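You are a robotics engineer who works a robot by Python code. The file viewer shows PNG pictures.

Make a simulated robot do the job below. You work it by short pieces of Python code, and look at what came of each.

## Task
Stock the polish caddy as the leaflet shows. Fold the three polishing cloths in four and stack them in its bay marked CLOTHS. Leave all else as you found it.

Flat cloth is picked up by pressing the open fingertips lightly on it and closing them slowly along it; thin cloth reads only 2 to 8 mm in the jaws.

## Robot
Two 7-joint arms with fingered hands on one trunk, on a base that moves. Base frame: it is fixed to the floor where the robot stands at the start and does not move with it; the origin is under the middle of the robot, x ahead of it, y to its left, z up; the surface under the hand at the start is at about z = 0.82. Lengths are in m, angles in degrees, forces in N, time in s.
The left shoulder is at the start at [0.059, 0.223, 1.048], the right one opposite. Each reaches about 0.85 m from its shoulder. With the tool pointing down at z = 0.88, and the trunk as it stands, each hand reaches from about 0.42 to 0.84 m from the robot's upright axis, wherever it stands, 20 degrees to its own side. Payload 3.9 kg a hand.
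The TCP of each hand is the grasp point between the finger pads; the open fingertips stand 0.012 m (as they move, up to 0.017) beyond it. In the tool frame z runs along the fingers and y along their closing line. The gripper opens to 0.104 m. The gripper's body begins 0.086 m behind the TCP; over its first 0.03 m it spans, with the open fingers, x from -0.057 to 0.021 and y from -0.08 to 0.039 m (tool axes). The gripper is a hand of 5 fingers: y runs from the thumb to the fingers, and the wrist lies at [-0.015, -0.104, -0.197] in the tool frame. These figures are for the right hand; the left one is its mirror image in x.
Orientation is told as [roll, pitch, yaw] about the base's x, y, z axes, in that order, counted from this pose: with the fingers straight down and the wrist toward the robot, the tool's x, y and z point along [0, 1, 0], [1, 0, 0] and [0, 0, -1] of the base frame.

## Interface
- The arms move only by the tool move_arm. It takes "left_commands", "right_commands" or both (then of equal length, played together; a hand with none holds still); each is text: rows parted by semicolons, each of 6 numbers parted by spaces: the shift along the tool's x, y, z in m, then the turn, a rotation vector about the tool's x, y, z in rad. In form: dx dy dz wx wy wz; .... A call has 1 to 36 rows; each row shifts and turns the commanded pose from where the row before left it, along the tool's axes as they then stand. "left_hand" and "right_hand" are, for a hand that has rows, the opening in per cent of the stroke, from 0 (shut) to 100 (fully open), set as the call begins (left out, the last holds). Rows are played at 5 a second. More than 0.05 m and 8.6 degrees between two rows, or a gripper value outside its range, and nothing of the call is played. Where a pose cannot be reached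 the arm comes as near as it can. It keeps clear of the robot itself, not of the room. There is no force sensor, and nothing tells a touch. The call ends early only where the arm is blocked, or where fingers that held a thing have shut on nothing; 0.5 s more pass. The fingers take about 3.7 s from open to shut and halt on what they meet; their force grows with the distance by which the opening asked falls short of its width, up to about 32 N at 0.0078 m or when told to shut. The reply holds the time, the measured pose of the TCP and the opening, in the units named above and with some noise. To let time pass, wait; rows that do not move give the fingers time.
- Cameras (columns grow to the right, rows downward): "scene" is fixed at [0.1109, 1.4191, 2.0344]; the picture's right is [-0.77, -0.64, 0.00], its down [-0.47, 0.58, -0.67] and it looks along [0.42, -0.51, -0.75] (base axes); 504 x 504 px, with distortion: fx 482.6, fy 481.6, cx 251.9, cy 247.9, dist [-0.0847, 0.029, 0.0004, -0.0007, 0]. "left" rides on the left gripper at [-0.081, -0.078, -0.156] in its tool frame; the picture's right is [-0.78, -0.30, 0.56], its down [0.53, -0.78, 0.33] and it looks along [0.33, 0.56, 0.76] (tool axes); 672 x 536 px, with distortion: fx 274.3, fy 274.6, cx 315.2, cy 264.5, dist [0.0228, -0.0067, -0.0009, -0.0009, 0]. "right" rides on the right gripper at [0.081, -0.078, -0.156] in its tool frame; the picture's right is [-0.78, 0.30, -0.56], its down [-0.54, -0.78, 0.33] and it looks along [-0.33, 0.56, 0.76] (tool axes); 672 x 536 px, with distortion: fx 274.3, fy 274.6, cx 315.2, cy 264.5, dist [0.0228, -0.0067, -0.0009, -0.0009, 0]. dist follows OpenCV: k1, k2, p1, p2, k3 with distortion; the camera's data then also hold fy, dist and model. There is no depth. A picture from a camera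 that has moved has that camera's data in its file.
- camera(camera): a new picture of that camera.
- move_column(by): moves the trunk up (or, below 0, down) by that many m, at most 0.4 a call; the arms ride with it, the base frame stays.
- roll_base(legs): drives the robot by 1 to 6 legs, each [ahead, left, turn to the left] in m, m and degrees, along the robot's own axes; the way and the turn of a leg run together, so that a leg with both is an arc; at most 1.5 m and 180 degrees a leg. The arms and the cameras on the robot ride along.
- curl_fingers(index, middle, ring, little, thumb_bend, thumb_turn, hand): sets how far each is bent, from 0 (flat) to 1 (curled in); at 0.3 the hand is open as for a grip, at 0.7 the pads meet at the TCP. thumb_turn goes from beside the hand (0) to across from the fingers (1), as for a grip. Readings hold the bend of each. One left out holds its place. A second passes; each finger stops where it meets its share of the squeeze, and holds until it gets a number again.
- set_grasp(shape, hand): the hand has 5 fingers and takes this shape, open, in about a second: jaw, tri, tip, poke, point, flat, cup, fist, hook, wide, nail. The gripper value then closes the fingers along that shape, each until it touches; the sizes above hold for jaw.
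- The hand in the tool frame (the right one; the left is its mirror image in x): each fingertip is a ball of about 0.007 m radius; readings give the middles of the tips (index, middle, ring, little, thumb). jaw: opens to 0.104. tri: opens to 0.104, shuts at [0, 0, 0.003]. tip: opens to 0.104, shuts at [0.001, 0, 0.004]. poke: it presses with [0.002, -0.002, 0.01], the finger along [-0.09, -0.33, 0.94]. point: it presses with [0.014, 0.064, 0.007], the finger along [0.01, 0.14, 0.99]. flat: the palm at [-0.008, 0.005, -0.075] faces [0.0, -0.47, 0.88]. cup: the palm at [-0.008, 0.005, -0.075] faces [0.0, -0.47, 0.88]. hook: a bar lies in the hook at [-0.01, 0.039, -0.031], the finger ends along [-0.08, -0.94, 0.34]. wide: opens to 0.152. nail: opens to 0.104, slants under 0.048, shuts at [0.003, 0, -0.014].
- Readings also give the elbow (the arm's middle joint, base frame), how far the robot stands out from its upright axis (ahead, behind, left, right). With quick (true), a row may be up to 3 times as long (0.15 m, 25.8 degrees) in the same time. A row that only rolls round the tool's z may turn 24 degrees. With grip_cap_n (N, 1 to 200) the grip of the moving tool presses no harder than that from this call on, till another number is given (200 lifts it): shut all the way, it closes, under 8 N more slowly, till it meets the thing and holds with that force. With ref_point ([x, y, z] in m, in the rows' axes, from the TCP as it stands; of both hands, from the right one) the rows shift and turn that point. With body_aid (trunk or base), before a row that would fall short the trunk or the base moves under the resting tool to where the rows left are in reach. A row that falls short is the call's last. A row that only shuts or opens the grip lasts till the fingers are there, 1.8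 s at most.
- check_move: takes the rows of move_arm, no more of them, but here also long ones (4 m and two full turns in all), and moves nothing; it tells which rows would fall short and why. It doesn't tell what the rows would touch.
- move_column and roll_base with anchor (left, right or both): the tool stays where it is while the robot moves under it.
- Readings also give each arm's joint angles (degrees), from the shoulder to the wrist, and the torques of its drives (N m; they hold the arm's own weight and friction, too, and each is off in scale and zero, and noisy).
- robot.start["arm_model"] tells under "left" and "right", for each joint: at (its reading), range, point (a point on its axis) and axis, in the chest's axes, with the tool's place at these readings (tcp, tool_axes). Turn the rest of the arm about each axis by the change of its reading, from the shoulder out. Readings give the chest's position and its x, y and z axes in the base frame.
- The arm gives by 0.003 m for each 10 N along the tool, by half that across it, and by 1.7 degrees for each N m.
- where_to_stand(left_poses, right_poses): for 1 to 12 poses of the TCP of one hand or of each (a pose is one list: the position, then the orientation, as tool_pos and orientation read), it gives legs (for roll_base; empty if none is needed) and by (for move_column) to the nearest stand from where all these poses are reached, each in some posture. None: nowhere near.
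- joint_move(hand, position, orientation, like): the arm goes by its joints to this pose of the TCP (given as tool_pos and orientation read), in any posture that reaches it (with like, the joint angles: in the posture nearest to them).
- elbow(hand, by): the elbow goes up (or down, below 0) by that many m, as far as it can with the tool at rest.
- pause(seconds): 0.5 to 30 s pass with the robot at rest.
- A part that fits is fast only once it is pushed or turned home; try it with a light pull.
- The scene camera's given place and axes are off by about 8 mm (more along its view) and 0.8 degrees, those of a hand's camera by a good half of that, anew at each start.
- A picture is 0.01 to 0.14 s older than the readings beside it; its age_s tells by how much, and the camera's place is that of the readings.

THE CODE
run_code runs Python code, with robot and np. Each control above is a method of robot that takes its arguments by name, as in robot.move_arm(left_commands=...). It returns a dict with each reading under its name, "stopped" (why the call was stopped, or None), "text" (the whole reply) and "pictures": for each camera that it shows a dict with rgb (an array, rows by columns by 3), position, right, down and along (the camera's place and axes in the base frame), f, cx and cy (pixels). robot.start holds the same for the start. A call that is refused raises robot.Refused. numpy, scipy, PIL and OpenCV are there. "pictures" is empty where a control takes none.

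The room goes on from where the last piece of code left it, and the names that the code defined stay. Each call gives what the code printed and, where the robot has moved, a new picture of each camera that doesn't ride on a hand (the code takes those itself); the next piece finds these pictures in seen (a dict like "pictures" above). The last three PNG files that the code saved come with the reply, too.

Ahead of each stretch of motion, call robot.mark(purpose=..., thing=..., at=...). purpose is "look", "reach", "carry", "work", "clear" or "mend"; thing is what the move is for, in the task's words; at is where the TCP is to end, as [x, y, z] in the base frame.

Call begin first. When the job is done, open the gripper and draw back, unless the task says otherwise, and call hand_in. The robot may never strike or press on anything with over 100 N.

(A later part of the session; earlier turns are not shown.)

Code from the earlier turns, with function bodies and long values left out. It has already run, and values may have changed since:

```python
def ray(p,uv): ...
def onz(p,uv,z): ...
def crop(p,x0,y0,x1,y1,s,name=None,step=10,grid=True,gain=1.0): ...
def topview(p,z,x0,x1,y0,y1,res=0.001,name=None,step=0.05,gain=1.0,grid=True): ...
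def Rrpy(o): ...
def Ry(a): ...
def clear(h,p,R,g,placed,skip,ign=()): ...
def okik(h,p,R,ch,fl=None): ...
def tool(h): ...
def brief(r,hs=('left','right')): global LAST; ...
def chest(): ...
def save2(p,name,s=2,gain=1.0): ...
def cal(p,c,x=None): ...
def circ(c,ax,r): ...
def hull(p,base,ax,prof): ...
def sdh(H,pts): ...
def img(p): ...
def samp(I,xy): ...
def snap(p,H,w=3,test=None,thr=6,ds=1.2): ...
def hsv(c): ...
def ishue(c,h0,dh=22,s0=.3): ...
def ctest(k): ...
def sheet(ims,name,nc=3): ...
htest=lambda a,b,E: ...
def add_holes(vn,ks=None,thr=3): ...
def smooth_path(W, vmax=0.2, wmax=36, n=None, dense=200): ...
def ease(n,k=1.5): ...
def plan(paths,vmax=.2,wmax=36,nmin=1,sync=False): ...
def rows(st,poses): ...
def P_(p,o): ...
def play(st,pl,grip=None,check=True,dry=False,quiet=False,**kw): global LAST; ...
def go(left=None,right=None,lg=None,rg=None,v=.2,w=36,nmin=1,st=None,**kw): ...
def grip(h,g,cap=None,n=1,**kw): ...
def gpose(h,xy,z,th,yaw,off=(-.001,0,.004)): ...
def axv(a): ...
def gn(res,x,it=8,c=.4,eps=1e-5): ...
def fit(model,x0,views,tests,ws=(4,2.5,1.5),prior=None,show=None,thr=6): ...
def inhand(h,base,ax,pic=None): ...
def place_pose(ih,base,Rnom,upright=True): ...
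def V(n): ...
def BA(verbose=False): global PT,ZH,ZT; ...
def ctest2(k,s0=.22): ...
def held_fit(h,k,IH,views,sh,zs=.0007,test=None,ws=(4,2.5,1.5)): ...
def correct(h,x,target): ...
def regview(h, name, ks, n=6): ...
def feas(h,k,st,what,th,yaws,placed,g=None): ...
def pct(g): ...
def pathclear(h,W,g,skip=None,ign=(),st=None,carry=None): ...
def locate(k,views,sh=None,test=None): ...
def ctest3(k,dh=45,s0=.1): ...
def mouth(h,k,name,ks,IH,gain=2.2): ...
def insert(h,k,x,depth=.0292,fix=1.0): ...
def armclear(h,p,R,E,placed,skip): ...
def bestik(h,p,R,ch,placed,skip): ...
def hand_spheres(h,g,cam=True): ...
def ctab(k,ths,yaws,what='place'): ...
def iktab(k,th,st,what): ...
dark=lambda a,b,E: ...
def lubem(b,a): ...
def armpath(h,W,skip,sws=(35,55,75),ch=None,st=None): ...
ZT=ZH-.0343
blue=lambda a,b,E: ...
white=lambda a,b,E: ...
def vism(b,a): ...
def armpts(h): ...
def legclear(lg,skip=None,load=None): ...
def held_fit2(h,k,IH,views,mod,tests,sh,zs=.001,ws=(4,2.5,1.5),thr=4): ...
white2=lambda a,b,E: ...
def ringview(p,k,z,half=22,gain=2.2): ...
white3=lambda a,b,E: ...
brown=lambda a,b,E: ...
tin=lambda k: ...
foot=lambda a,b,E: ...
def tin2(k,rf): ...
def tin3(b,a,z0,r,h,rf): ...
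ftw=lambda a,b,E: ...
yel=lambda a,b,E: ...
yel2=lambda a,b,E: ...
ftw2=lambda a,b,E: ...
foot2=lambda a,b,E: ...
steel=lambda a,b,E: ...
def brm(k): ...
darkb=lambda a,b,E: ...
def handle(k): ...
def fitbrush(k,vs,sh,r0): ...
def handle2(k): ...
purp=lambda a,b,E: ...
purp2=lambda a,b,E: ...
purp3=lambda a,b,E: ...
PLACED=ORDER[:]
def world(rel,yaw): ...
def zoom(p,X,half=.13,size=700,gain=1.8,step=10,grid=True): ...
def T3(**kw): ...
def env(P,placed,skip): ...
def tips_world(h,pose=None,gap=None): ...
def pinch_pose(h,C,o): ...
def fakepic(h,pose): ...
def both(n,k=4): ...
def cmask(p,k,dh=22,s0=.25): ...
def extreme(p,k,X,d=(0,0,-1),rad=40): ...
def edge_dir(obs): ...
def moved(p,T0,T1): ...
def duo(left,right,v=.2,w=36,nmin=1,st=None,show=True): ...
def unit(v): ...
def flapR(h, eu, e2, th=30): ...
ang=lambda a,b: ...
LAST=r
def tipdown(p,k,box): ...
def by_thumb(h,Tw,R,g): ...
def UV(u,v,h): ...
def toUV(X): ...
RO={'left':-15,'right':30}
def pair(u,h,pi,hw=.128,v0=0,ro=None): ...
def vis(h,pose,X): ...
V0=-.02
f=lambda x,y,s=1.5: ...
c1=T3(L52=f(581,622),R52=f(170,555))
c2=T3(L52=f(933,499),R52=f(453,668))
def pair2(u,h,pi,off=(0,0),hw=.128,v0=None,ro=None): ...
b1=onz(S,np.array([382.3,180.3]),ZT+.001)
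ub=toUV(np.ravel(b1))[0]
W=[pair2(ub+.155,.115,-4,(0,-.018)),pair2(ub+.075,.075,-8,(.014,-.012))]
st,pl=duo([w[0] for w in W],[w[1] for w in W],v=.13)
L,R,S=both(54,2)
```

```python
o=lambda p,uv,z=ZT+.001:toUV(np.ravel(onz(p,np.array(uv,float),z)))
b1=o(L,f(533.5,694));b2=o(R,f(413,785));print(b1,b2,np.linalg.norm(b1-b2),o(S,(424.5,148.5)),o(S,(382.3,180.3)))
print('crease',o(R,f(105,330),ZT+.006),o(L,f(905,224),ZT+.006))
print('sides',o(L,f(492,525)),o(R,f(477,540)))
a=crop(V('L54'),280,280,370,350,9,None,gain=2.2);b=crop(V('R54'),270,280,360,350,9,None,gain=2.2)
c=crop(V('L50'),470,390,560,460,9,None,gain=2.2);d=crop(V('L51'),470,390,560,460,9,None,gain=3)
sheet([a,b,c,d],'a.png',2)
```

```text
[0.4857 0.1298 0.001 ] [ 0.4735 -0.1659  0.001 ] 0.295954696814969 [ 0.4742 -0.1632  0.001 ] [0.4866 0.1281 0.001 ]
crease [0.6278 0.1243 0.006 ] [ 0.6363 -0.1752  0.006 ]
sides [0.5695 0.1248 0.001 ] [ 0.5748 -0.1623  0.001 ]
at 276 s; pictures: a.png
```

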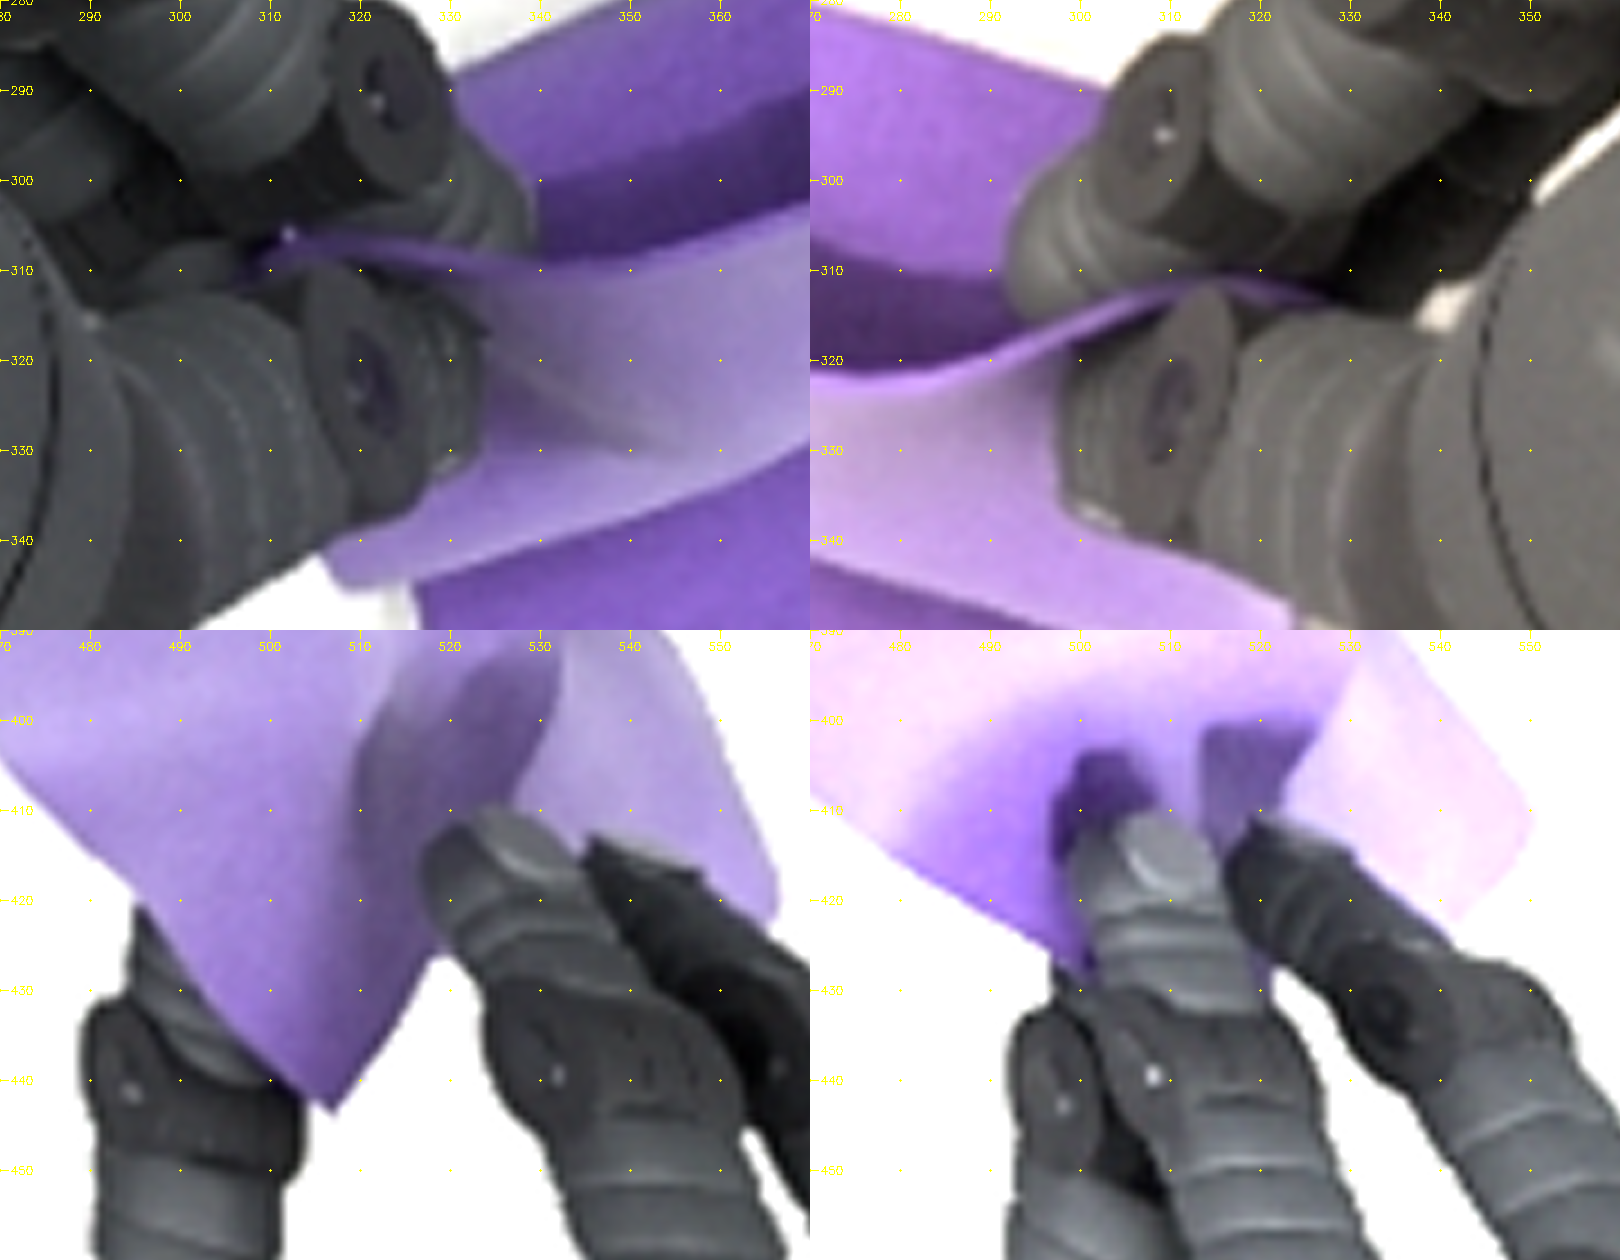

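```python
def PP(h,u,v,hh,pi,ro=None,ya=0): return pinch_pose(h,UV(u,v,hh),[RO[h] if ro is None else ro,pi,LAST['robot x, y, heading'][2]+ya])
Wl=[PP('left',.528,.106,.048,-16),PP('left',.505,.105,.018,-22)]
Wr=[PP('right',.535,-.152,.045,-16),PP('right',.507,-.154,.020,-22)]
st,pl=duo(Wl,Wr,v=.09)
for h,W in(('left',Wl),('right',Wr)): print(clear(h,*W[-1],0.0,PLACED,None),tips_world(h,W[-1])[:,2]-ZT)
play(st,pl)
L,R,S=both(55,2)
save2(L,'a.png',1.5);save2(R,'b.png',1.5)
```

```text
dist [259, 260, 260, 261, 261, 262, 262]
clear 173 rows 7
{'left': [30, 30, 30, 30, 30, 30, 30], 'right': [30, 30, 30, 30, 30, 30, 30]}
(np.float64(0.007825549261510807), 'table') [0.0204 0.0154 0.0172]
(np.float64(0.0091212525677773), 'table') [0.024  0.0148 0.0168]
t 278.3 stopped: None base [0.105, -0.0507, -5.0] chest [0.0888, -0.0475, 1.1791]
  left [0.6159 0.0105 0.8438] [-15.  -22.3  -4.7] gap 0.0 q [73.8, 43.8, -107.8, 114.4, -4.3, -58.2, 113.8] el [0.4, 0.363, 1.094]
  right [ 0.5947 -0.2501  0.8455] [ 29.9 -21.8  -5.1] gap 0.0 q [17.8, 45.5, -35.6, 110.2, 22.1, -31.2, 56.9] el [0.168, -0.505, 0.954]
  NOTE ["left joints allow a turn about the tool's z of: [330.0, -110.0]", "right joints allow a turn about the tool's z of: [100.0, -310.0]"]
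at 278 s; pictures: scene, a.png, b.png
```

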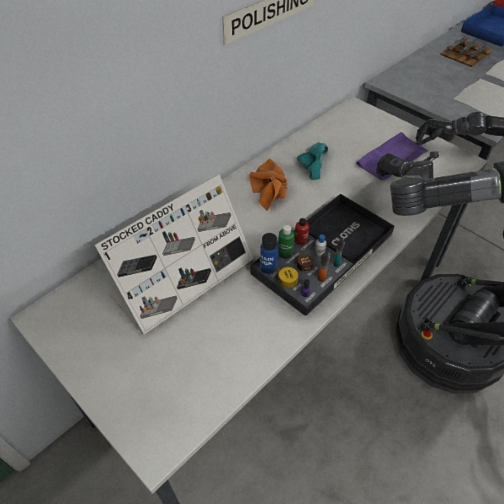

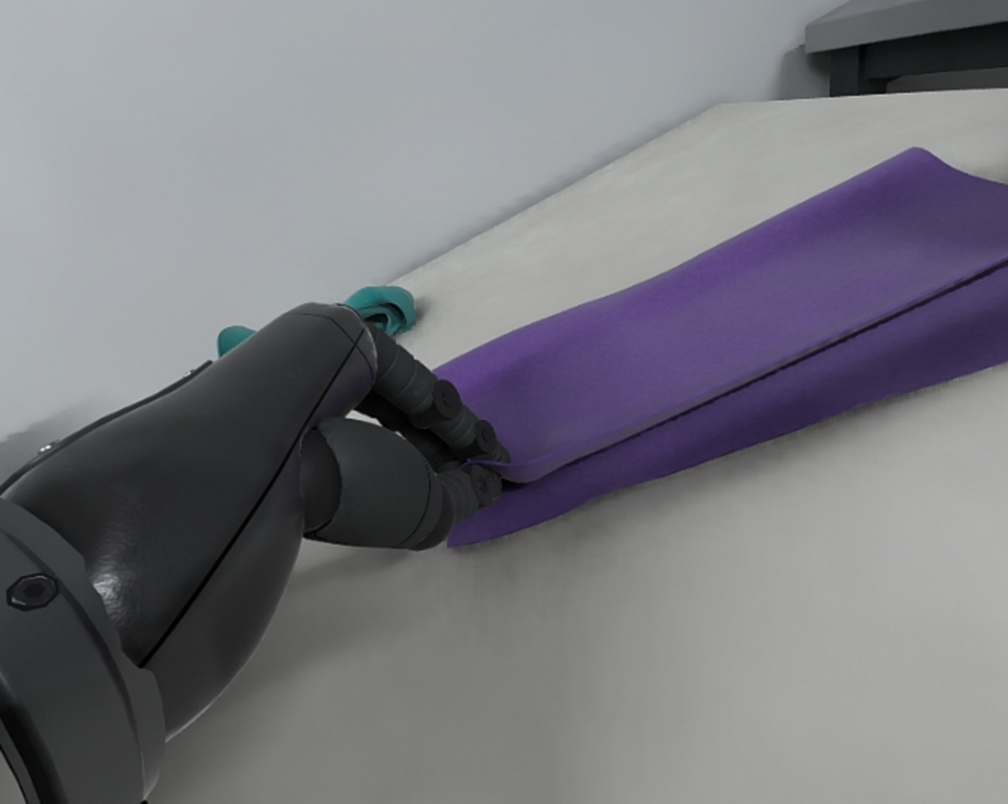

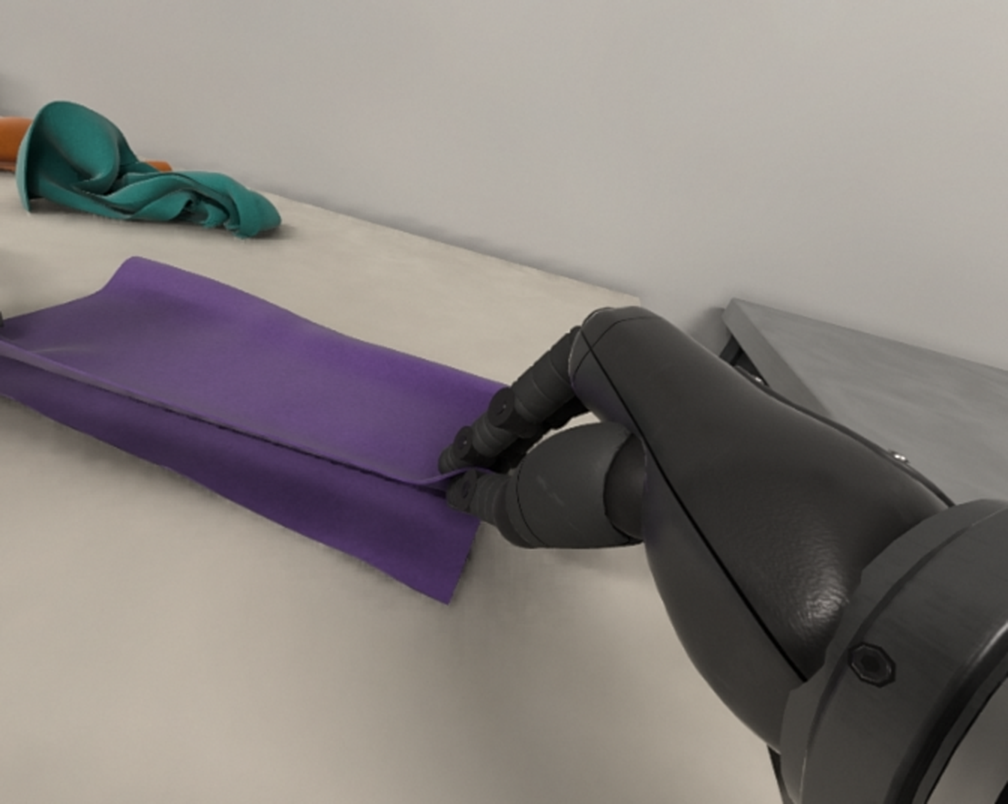

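```python
def line3(pa,a1,a2,pb,b1,b2):
    n=np.cross(ray(pb,np.array(b1,float))[0],ray(pb,np.array(b2,float))[0]);out=[]
    for a in(a1,a2):
        d=ray(pa,np.array(a,float))[0];t=n@(pb['position']-pa['position'])/(n@d);out.append(pa['position']+t*d)
    return out
print('bottom',o(L,f(447,547)),o(R,f(448,604)),o(L,f(800,425)),o(R,f(200,480)))
for hh in(.01,.018,.025):
    print(hh,[o(L,f(*a),ZT+hh).round(3).tolist() for a in((600,438),(750,372),(900,305))],[o(R,f(*a),ZT+hh).round(3).tolist() for a in((50,355),(200,410),(350,466))])
print('crease',o(R,f(130,257),ZT+.014),o(L,f(917,148),ZT+.014))
a=crop(L,340,240,520,340,5,None,gain=1.8);b=crop(R,120,250,300,350,5,None,gain=1.8);sheet([a,b],'a.png',2)
```

```text
bottom [0.487  0.1298 0.001 ] [ 0.4577 -0.1645  0.001 ] [ 0.4743 -0.0176  0.001 ] [ 0.472  -0.0481  0.001 ]
0.01 [[0.501, 0.048, 0.01], [0.5, -0.018, 0.01], [0.5, -0.077, 0.01]] [[0.504, 0.061, 0.01], [0.501, -0.024, 0.01], [0.498, -0.103, 0.01]]
0.018 [[0.493, 0.049, 0.018], [0.493, -0.013, 0.018], [0.493, -0.069, 0.018]] [[0.496, 0.048, 0.018], [0.494, -0.032, 0.018], [0.491, -0.107, 0.018]]
0.025 [[0.486, 0.05, 0.025], [0.486, -0.008, 0.025], [0.486, -0.061, 0.025]] [[0.49, 0.037, 0.025], [0.487, -0.039, 0.025], [0.484, -0.11, 0.025]]
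crease [0.6137 0.1296 0.014 ] [ 0.5974 -0.1784  0.014 ]
at 278 s; pictures: a.png
```

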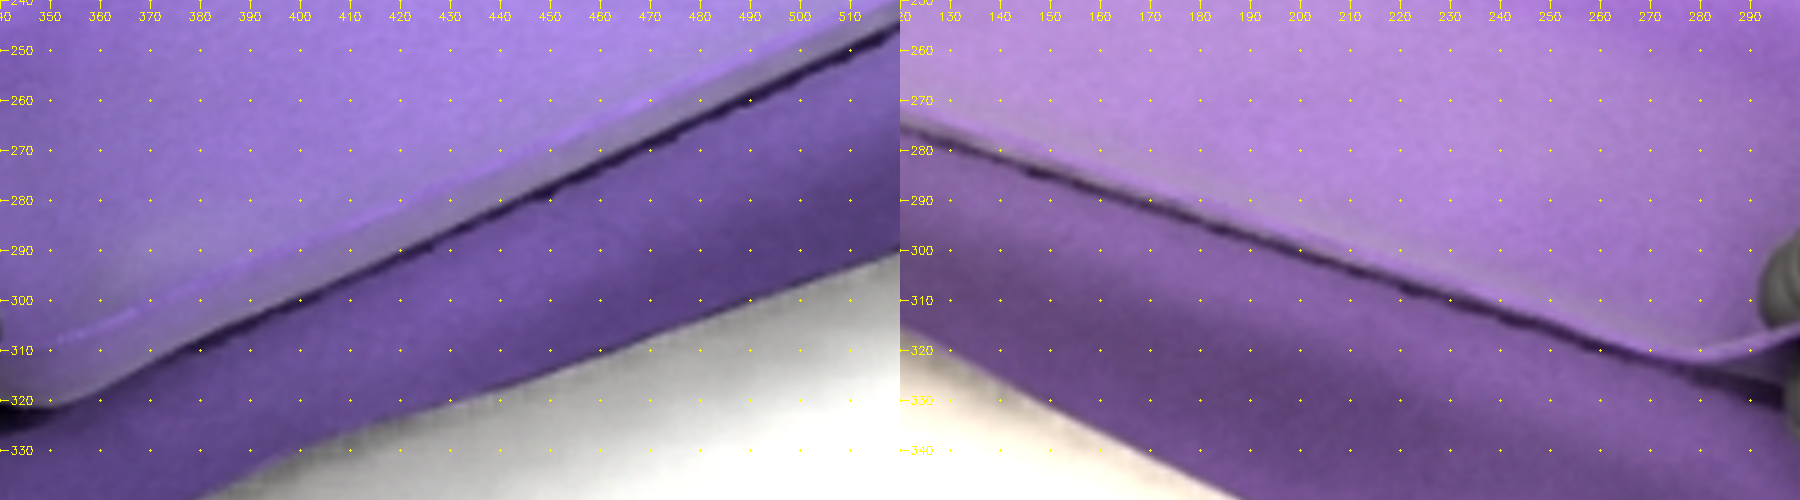

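```python
Wl=[PP('left',.510,.104,.035,-22),PP('left',.503,.105,.018,-22)]
Wr=[PP('right',.505,-.152,.062,-22),PP('right',.490,-.153,.042,-22),PP('right',.484,-.154,.020,-22)]
st,pl=duo(Wl,Wr,v=.08)
play(st,pl)
L,R,S=both(56,2)
save2(L,'a.png',1.5);save2(R,'b.png',1.5)
```

```text
dist [261, 261, 260, 260, 261, 261, 262, 262]
clear 174 rows 8
{'left': [30, 30, 29, 29, 29, 30, 30, 30], 'right': [30, 30, 30, 29, 28, 29, 29, 30]}
t 280.3 stopped: None base [0.105, -0.0507, -5.0] chest [0.0886, -0.0475, 1.1791]
  left [0.6136 0.0112 0.8433] [-14.9 -22.2  -5.2] gap 0.0 q [73.1, 44.3, -107.1, 114.7, -4.4, -57.6, 113.0] el [0.398, 0.366, 1.0921]
  right [ 0.5728 -0.2473  0.8445] [ 29.9 -21.8  -5.1] gap 0.0 q [13.7, 46.8, -34.2, 114.1, 18.7, -31.6, 59.6] el [0.151, -0.509, 0.954]
  NOTE ["left joints allow a turn about the tool's z of: [330.0, -110.0]", "right joints allow a turn about the tool's z of: [100.0, -310.0]"]
at 280 s; pictures: scene, a.png, b.png
```

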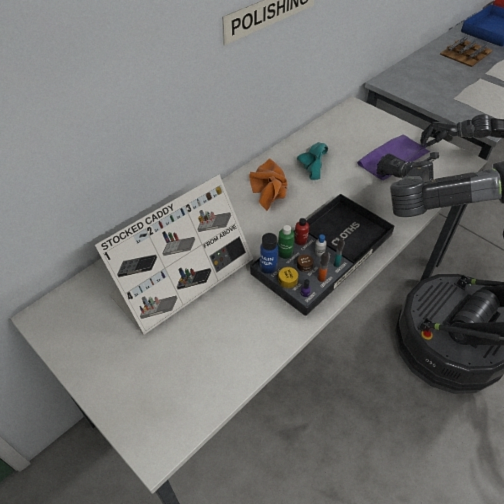

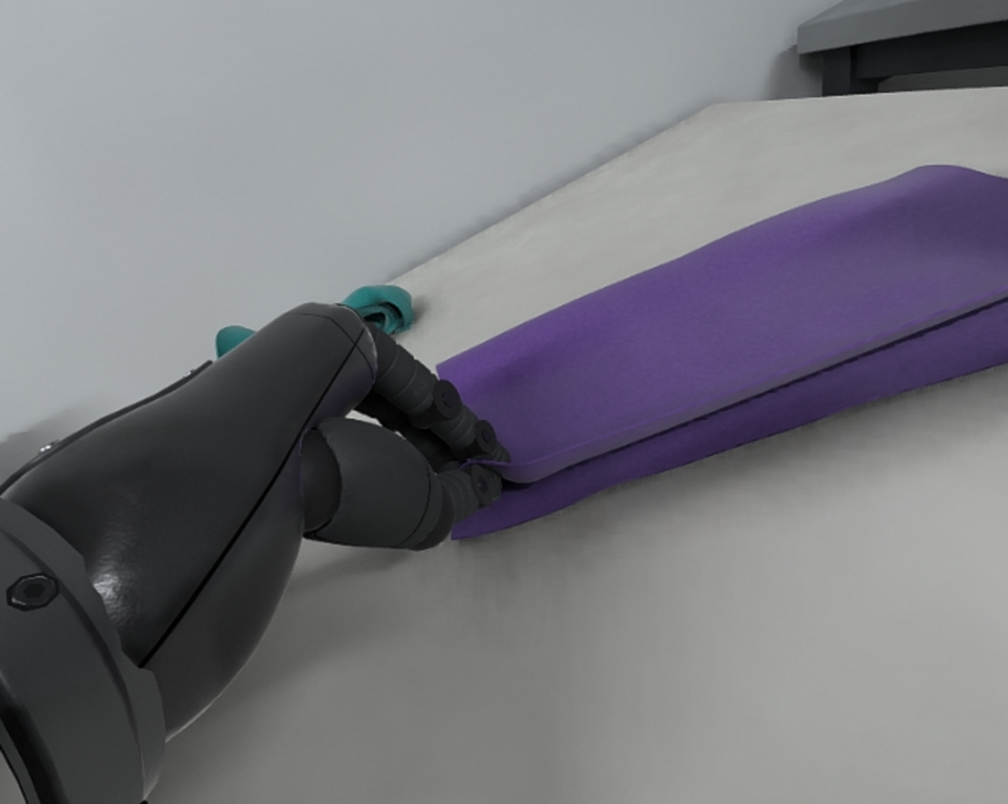

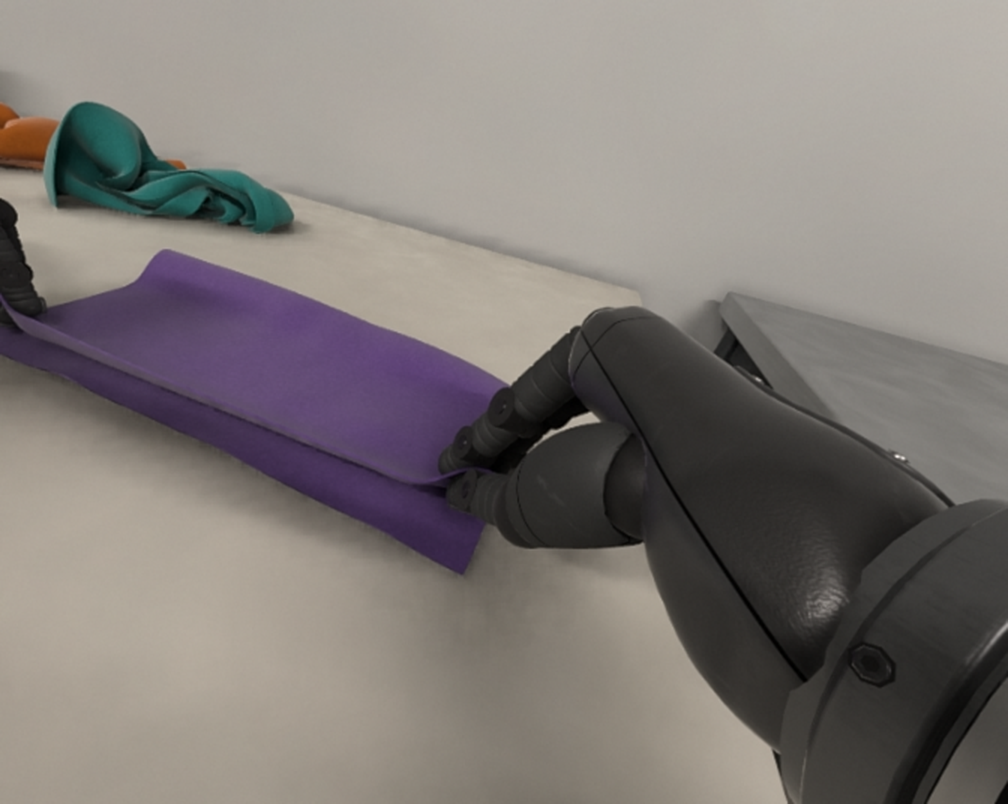

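```python
print('bottom',o(L,f(452,540)),o(R,f(463,574)),o(L,f(800,422)),o(R,f(200,442)))
for hh in(.018,):
    print(hh,[o(L,f(*a),ZT+hh).round(3).tolist() for a in((600,447),(750,390),(900,332))],[o(R,f(*a),ZT+hh).round(3).tolist() for a in((50,335),(200,398),(350,463))])
a=crop(L,290,200,672,400,2.6,None,gain=1.8);b=crop(R,0,190,350,390,2.6,None,gain=1.8);sheet([a,b],'a.png',2)
```

```text
bottom [0.4868 0.1274 0.001 ] [ 0.4488 -0.1658  0.001 ] [ 0.4716 -0.0174  0.001 ] [ 0.4677 -0.0317  0.001 ]
0.018 [[0.485, 0.052, 0.018], [0.48, -0.006, 0.018], [0.477, -0.056, 0.018]] [[0.486, 0.063, 0.018], [0.478, -0.026, 0.018], [0.469, -0.105, 0.018]]
at 280 s; pictures: a.png
```

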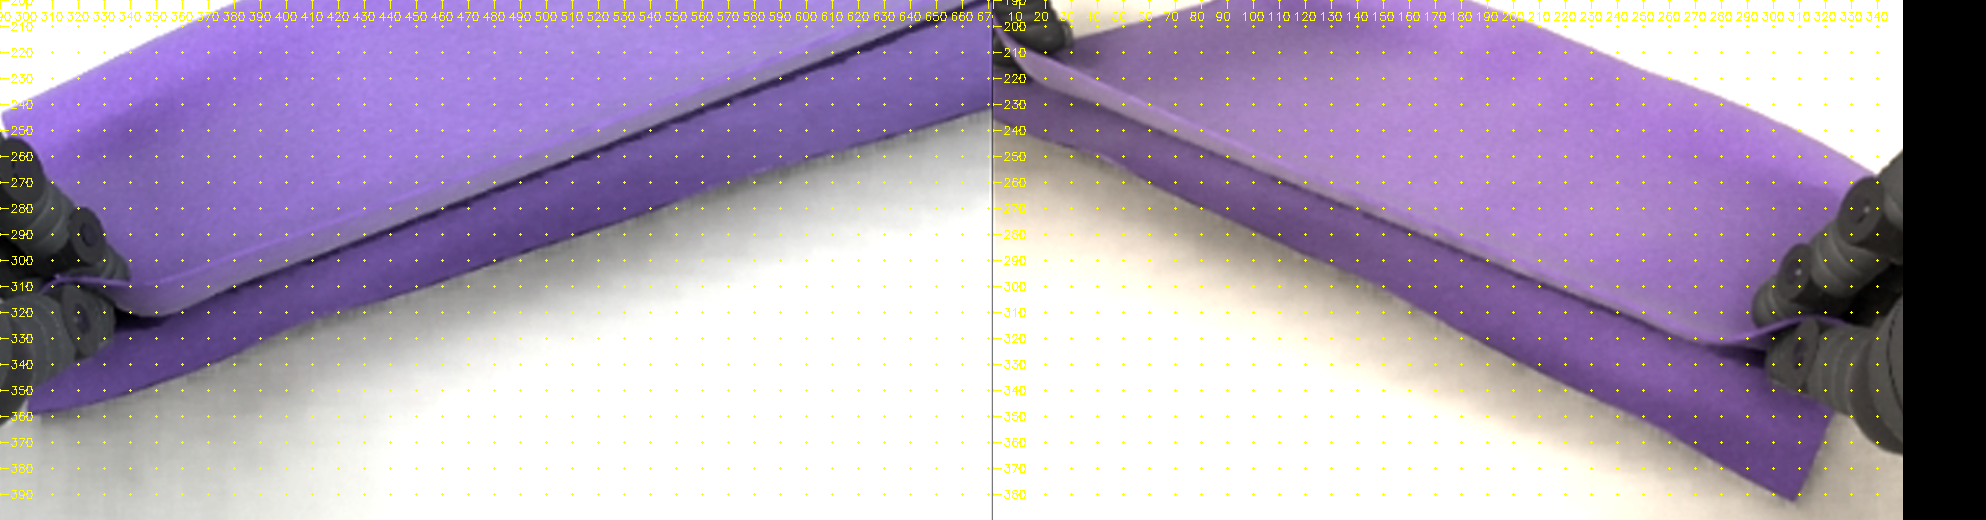

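```python
robot.mark(purpose='clear',thing='purple polishing cloth',at=[float(v) for v in PP('right',.44,-.19,.10,-15)[0]])
r=robot.move_arm(left_commands='0 0 0 0 0 0',right_commands='0 0 0 0 0 0',left_hand=pct(.018),right_hand=pct(.018));brief(r)
Wl=[PP('left',.475,.112,.035,-22),PP('left',.46,.11,.11,-12,ro=-15,ya=-10)]
Wr=[PP('right',.452,-.162,.038,-22),PP('right',.435,-.19,.11,-12)]
go(left=Wl,right=Wr,lg=pct(.04),rg=pct(.04),v=.1)
L,R,S=both(57,2)
save2(L,'a.png',1.5);save2(R,'b.png',1.5)
```

```text
t 281.8 stopped: None base [0.105, -0.0507, -5.0] chest [0.0886, -0.0476, 1.1791]
  left [0.6144 0.011  0.8425] [-14.9 -22.2  -5.3] gap 0.0183 q [73.1, 44.2, -107.1, 114.5, -4.5, -57.6, 113.0] el [0.398, 0.365, 1.092]
  right [ 0.5728 -0.2475  0.8445] [ 29.9 -21.8  -5.1] gap 0.0183 q [13.7, 46.9, -34.2, 114.1, 18.8, -31.6, 59.6] el [0.151, -0.509, 0.954]
  NOTE ["left joints allow a turn about the tool's z of: [330.0, -110.0]", "right joints allow a turn about the tool's z of: [100.0, -310.0]"]
t 283.9 stopped: None base [0.105, -0.0507, -5.0] chest [0.0885, -0.0478, 1.1789]
  left [0.5729 0.0196 0.9366] [-15.1 -12.  -15. ] gap 0.0389 q [93.9, 53.0, -109.1, 126.4, 29.3, -49.2, 93.8] el [0.381, 0.402, 1.178]
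  right [ 0.52   -0.2797  0.9352] [ 30.  -12.6  -4.6] gap 0.0385 q [18.1, 65.2, -28.2, 129.7, 42.0, -44.1, 63.0] el [0.14, -0.57, 1.043]
  NOTE ["left joints allow a turn about the tool's z of: [50.0, -110.0]", "right joints allow a turn about the tool's z of: [120.0, -20.0]"]
at 284 s; pictures: scene, a.png, b.png
```

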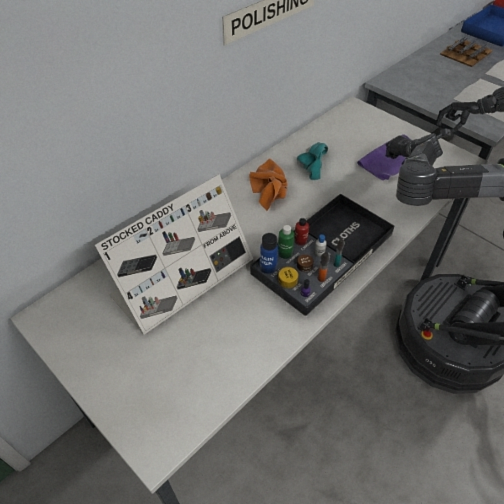

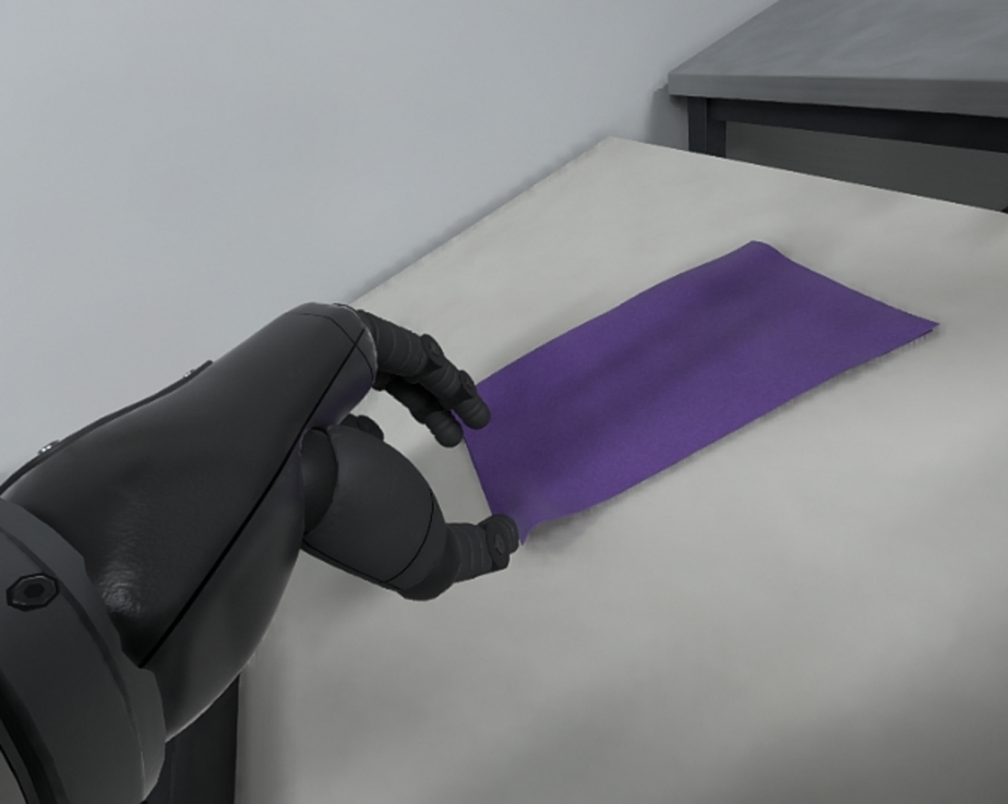

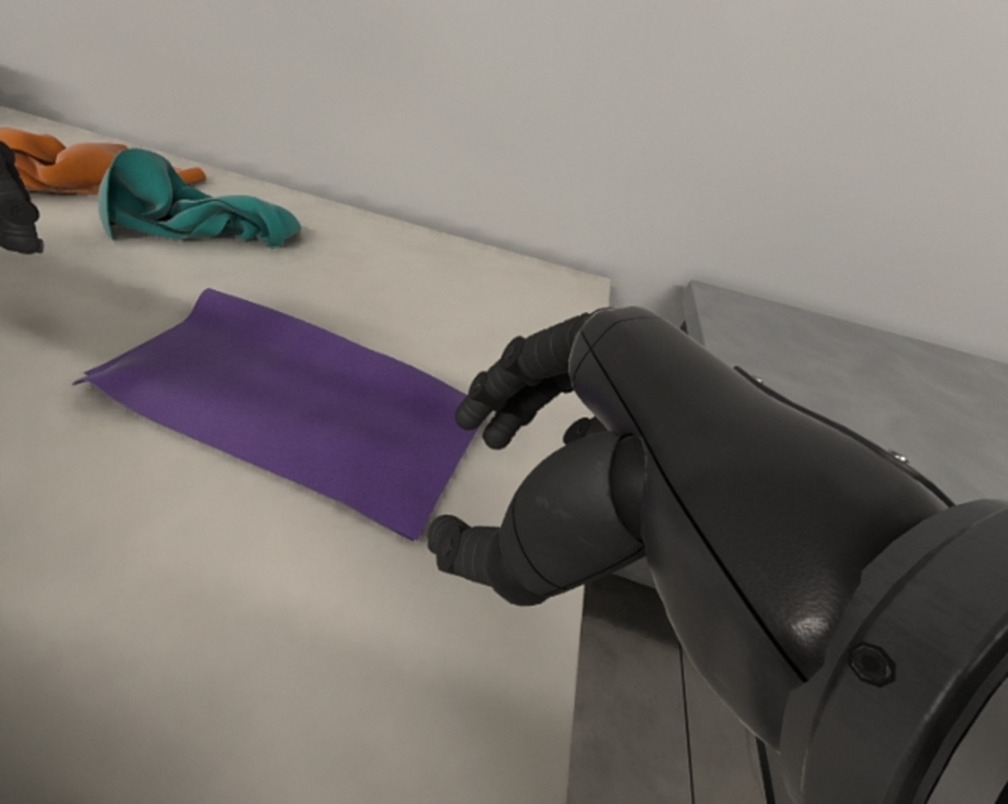

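```python
a=topview(L,ZT+.003,.50,.78,-.33,.10,res=.0005,gain=1.6);b=topview(R,ZT+.003,.50,.78,-.33,.10,res=.0005,gain=1.6)
sheet([a,b],'a.png',1)
a=crop(L,300,320,400,380,8,None,gain=2);b=crop(R,35,210,135,290,8,None,gain=2);sheet([a,b],'b.png',2)
```

```text
at 284 s; pictures: a.png, b.png
```

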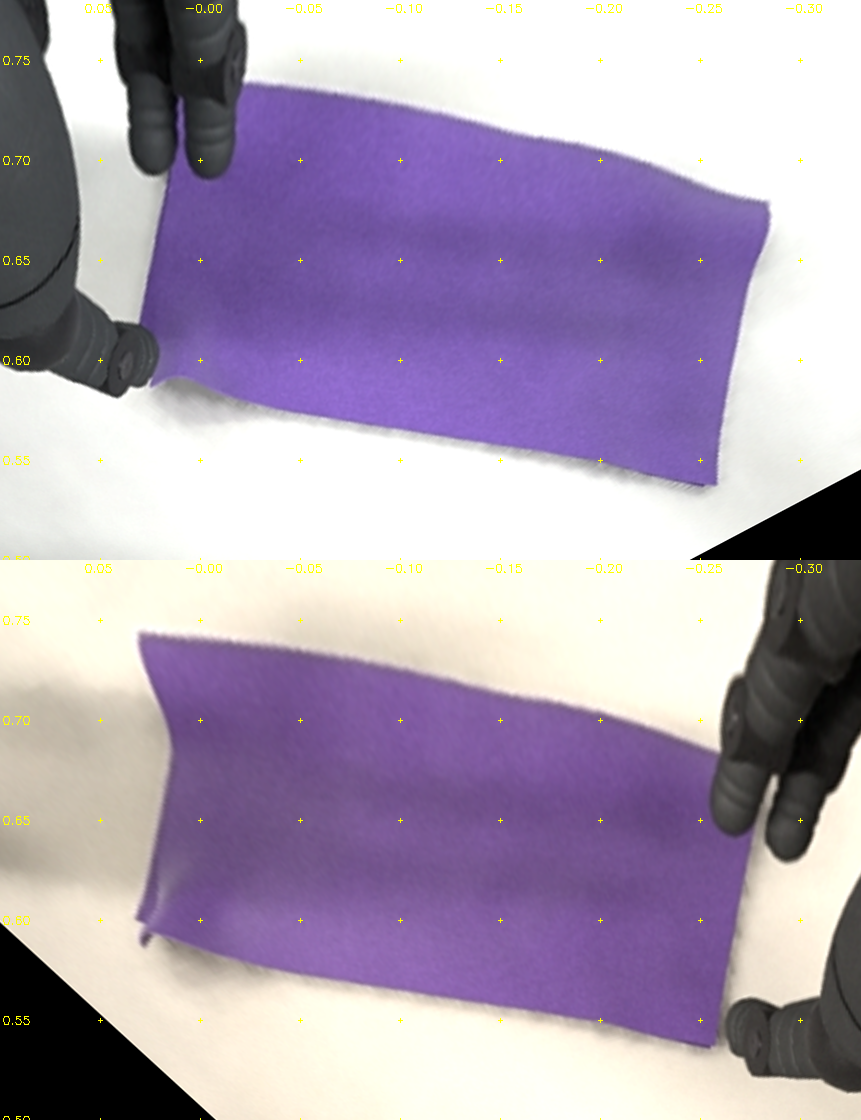

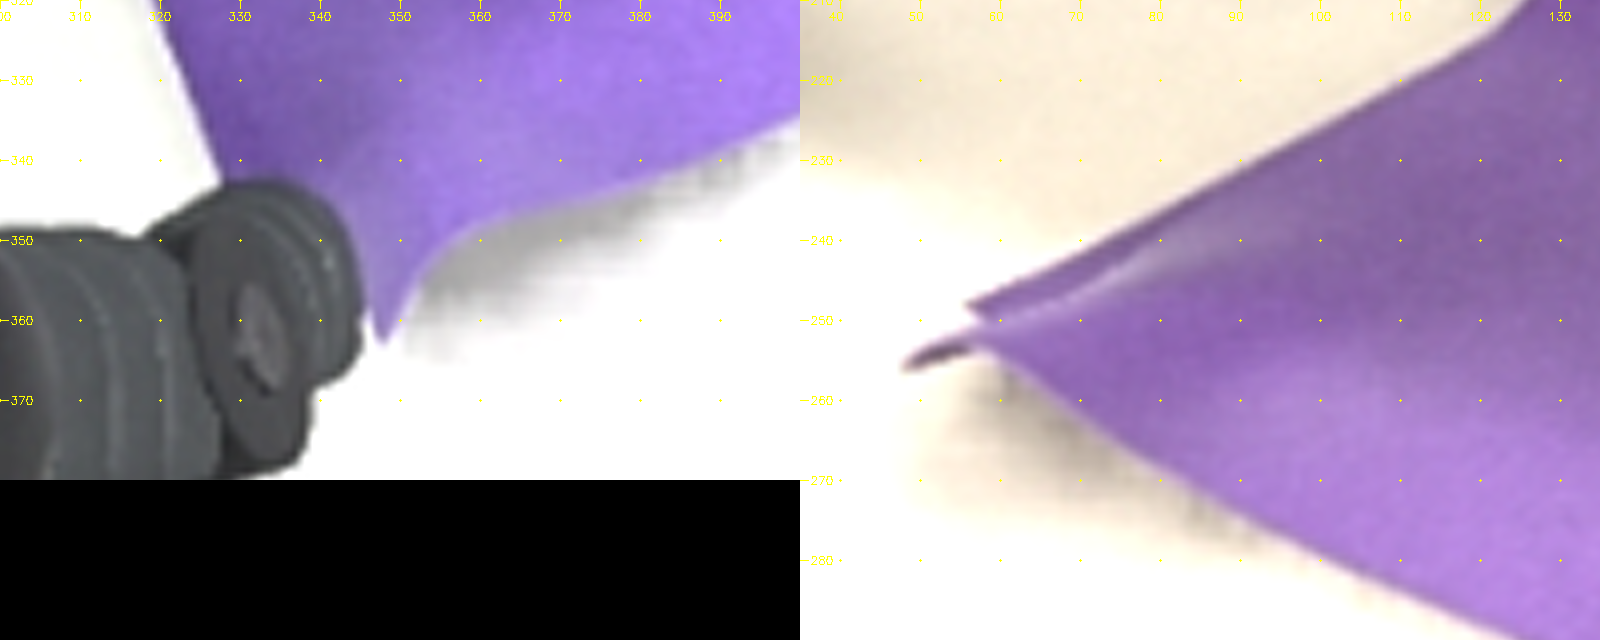

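```python
cm=np.array([.636,-.125]);ya=-100.5
Rm=Rrpy([0,-1,ya]);ch=chest()
for yy in(-90,-100.5): print([round(okik('left',np.r_[cm,z],Rrpy([r_,0,yy]),ch,0)) for z in(.835,1.0) for r_ in(0,-10)])
Wl=[((.62,-.085,.915),[-4,-4,-70]),(np.r_[cm,ZT+.04],Rm)]
pl=go(left=Wl,dry=True,w=45)
print([round(okik('left',p,R_,ch,0)) for p,R_ in pl['left']])
st,_=duo(Wl,[tool('right')],w=45)
```

```text
[30, 30, 30, 30]
[30, 26, 30, 30]
in reach, rows 12
[20, 24, 29, 30, 30, 30, 30, 30, 30, 30, 30, 30]
dist [297, 284, 270, 256, 244, 233, 224, 216, 210, 207, 206, 207]
clear 130 rows 12
{'left': [20, 24, 29, 30, 30, 30, 30, 30, 30, 30, 30, 30], 'right': [14, 14, 14, 14, 14, 14, 14, 14, 14, 14, 14, 14]}
at 284 s; pictures: scene
```

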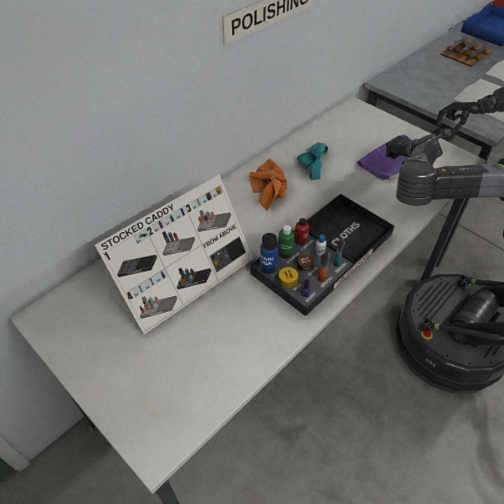

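```python
robot.mark(purpose='reach',thing='purple polishing cloth (middle of the strip)',at=[.636,-.125,ZT+.0125])
Wl=[((.62,-.085,.915),[-4,-4,-70]),(np.r_[cm,ZT+.04],Rm),(np.r_[cm,ZT+.02],Rm)]
go(left=Wl,lg=pct(.05),w=45)
q0=np.array(LAST['left_joint torques']);print(LAST['left_fingertips'],tips_world('left')[:,2]-ZT-.007)
go(left=[(np.r_[cm,ZT+.0125],Rm)],v=.03)
print(np.array(LAST['left_joint torques'])-q0,LAST['left_fingertips'],tips_world('left')[:,2]-ZT-.007)
L,R,S=both(58,2)
a=crop(L,220,200,460,420,4,None,gain=1.8);b=crop(R,100,130,340,350,4,None,gain=1.8);sheet([a,b],'a.png',2)
```

```text
Traceback (most recent call last):
  File "code148", line 3, in <module>
    go(left=Wl,lg=pct(.05),w=45)
    ~~^^^^^^^^^^^^^^^^^^^^^^^^^^
  File "code18", line 57, in go
    return play(st,pl,{h:g for h,g in(('left',lg),('right',rg)) if g is not None},**kw)
  File "code18", line 49, in play
    r=robot.move_arm(**a,**kw)
Refused: row 3 steps farther than a row can; nothing moved
at 284 s; pictures: scene
```

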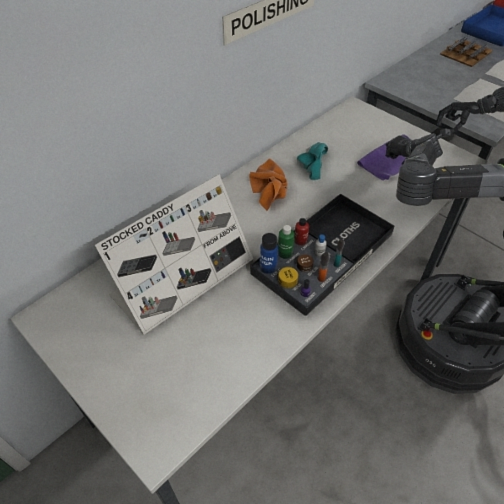

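```python
go(left=Wl,lg=pct(.05),w=40)
q0=np.array(LAST['left_joint torques']);print(LAST['left_fingertips'],tips_world('left')[:,2]-ZT-.007)
go(left=[(np.r_[cm,ZT+.0125],Rm)],v=.03)
print(np.array(LAST['left_joint torques'])-q0,LAST['left_fingertips'],tips_world('left')[:,2]-ZT-.007)
L,R,S=both(58,2)
a=crop(L,220,200,460,420,4,None,gain=1.8);b=crop(R,100,130,340,350,4,None,gain=1.8);sheet([a,b],'a.png',2)
```

```text
t 287.6 stopped: None base [0.105, -0.0507, -5.0] chest [0.0894, -0.049, 1.1784]
  left [ 0.6359 -0.1243  0.8409] [  -0.2   -0.9 -100.4] gap 0.048 q [81.5, 12.0, -98.5, 56.3, 122.7, -54.5, -65.6] el [0.469, 0.192, 1.115]
  NOTE ["left joints allow a turn about the tool's z of: [30.0, -30.0]"]
[[-0.008, 0.0322, 0.0034], [0.0086, 0.0318, 0.0035], [0.0251, -0.0071, -0.0553], [0.0355, -0.0089, -0.0628], [0.0007, -0.0335, 0.0038]] [0.0088 0.0086 0.0073]
t 288.6 stopped: None base [0.105, -0.0507, -5.0] chest [0.0893, -0.049, 1.1784]
  left [ 0.6358 -0.1249  0.8347] [  -0.3   -1.  -100.4] gap 0.048 q [80.7, 11.6, -98.3, 55.5, 122.5, -54.4, -66.2] el [0.468, 0.19, 1.111]
  NOTE ["left joints allow a turn about the tool's z of: [30.0, -30.0]"]
[ 0.44 -0.27 -0.11  0.39 -0.11  0.13 -0.01] [[-0.008, 0.0322, 0.0034], [0.0086, 0.0318, 0.0035], [0.0251, -0.0071, -0.0553], [0.0355, -0.0089, -0.0628], [0.0007, -0.0335, 0.0038]] [0.0026 0.0024 0.001 ]
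at 289 s; pictures: scene, a.png
```

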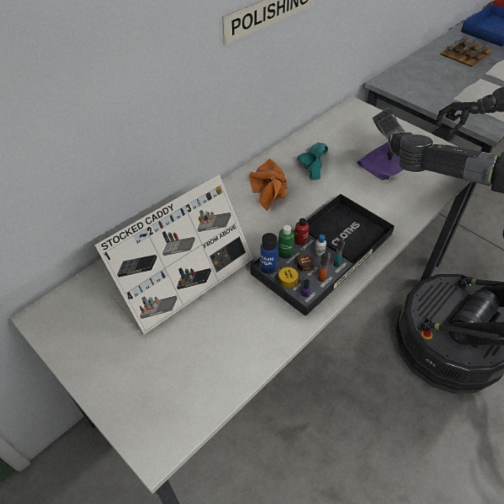

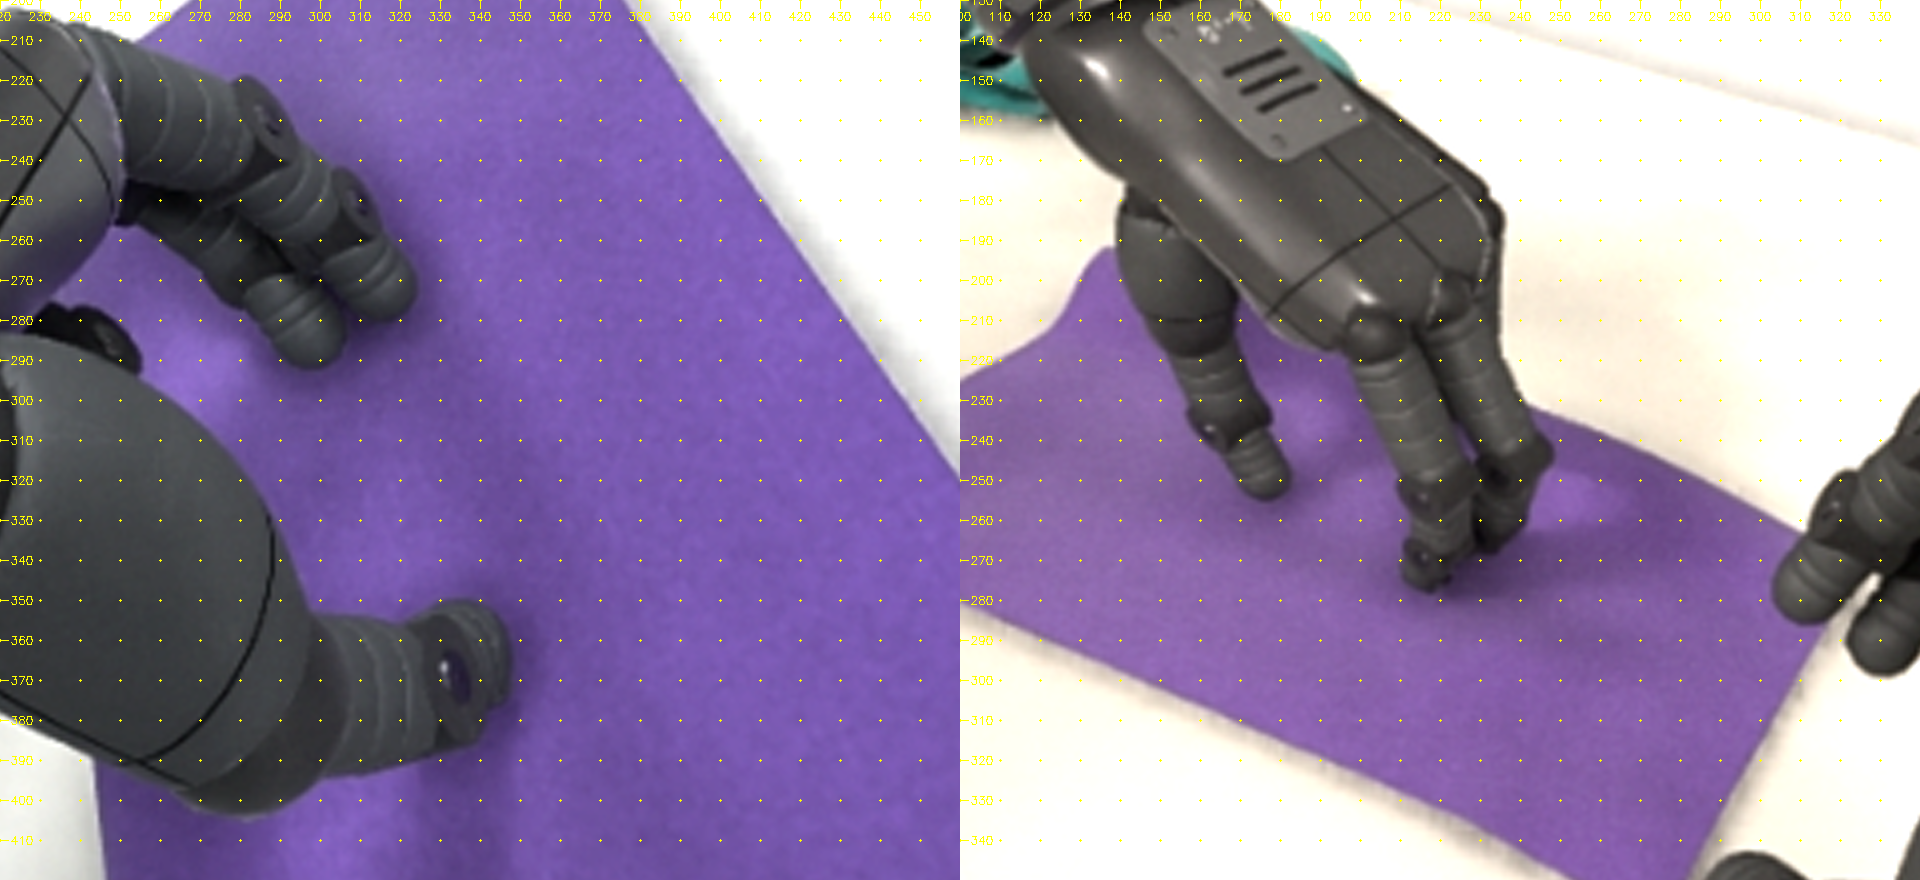

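```python
q0=np.array(LAST['left_joint torques']);Rm=Rrpy([0,-.3,ya])
go(left=[(np.r_[cm,ZT+.0103],Rm)],v=.03)
print(np.array(LAST['left_joint torques'])-q0,LAST['left_fingertips'],LAST['left_bend'],tips_world('left')[:,2]-ZT-.007)
L,R,S=both(58,2)
a=crop(L,260,220,400,400,5,None,gain=1.8);b=crop(R,130,190,290,320,6,None,gain=1.8);sheet([a,b],'a.png',2)
```

```text
t 289.2 stopped: None base [0.105, -0.0507, -5.0] chest [0.0894, -0.049, 1.1784]
  left [ 0.6356 -0.1256  0.8333] [   0.1   -0.4 -100.8] gap 0.0482 q [80.8, 11.3, -98.6, 55.4, 122.0, -54.4, -66.2] el [0.468, 0.188, 1.111]
  NOTE ["left joints allow a turn about the tool's z of: [30.0, -30.0]"]
[-0.03  0.47 -0.41 -0.51 -0.07 -0.16 -0.02] [[-0.008, 0.0322, 0.0034], [0.0086, 0.0318, 0.0035], [0.0251, -0.0071, -0.0553], [0.0355, -0.0089, -0.0628], [0.0007, -0.0335, 0.0038]] [0.51, 0.51, 0.95, 0.96, 0.52, 1.0] [0.0009 0.0008 0.0001]
at 289 s; pictures: scene, a.png
```

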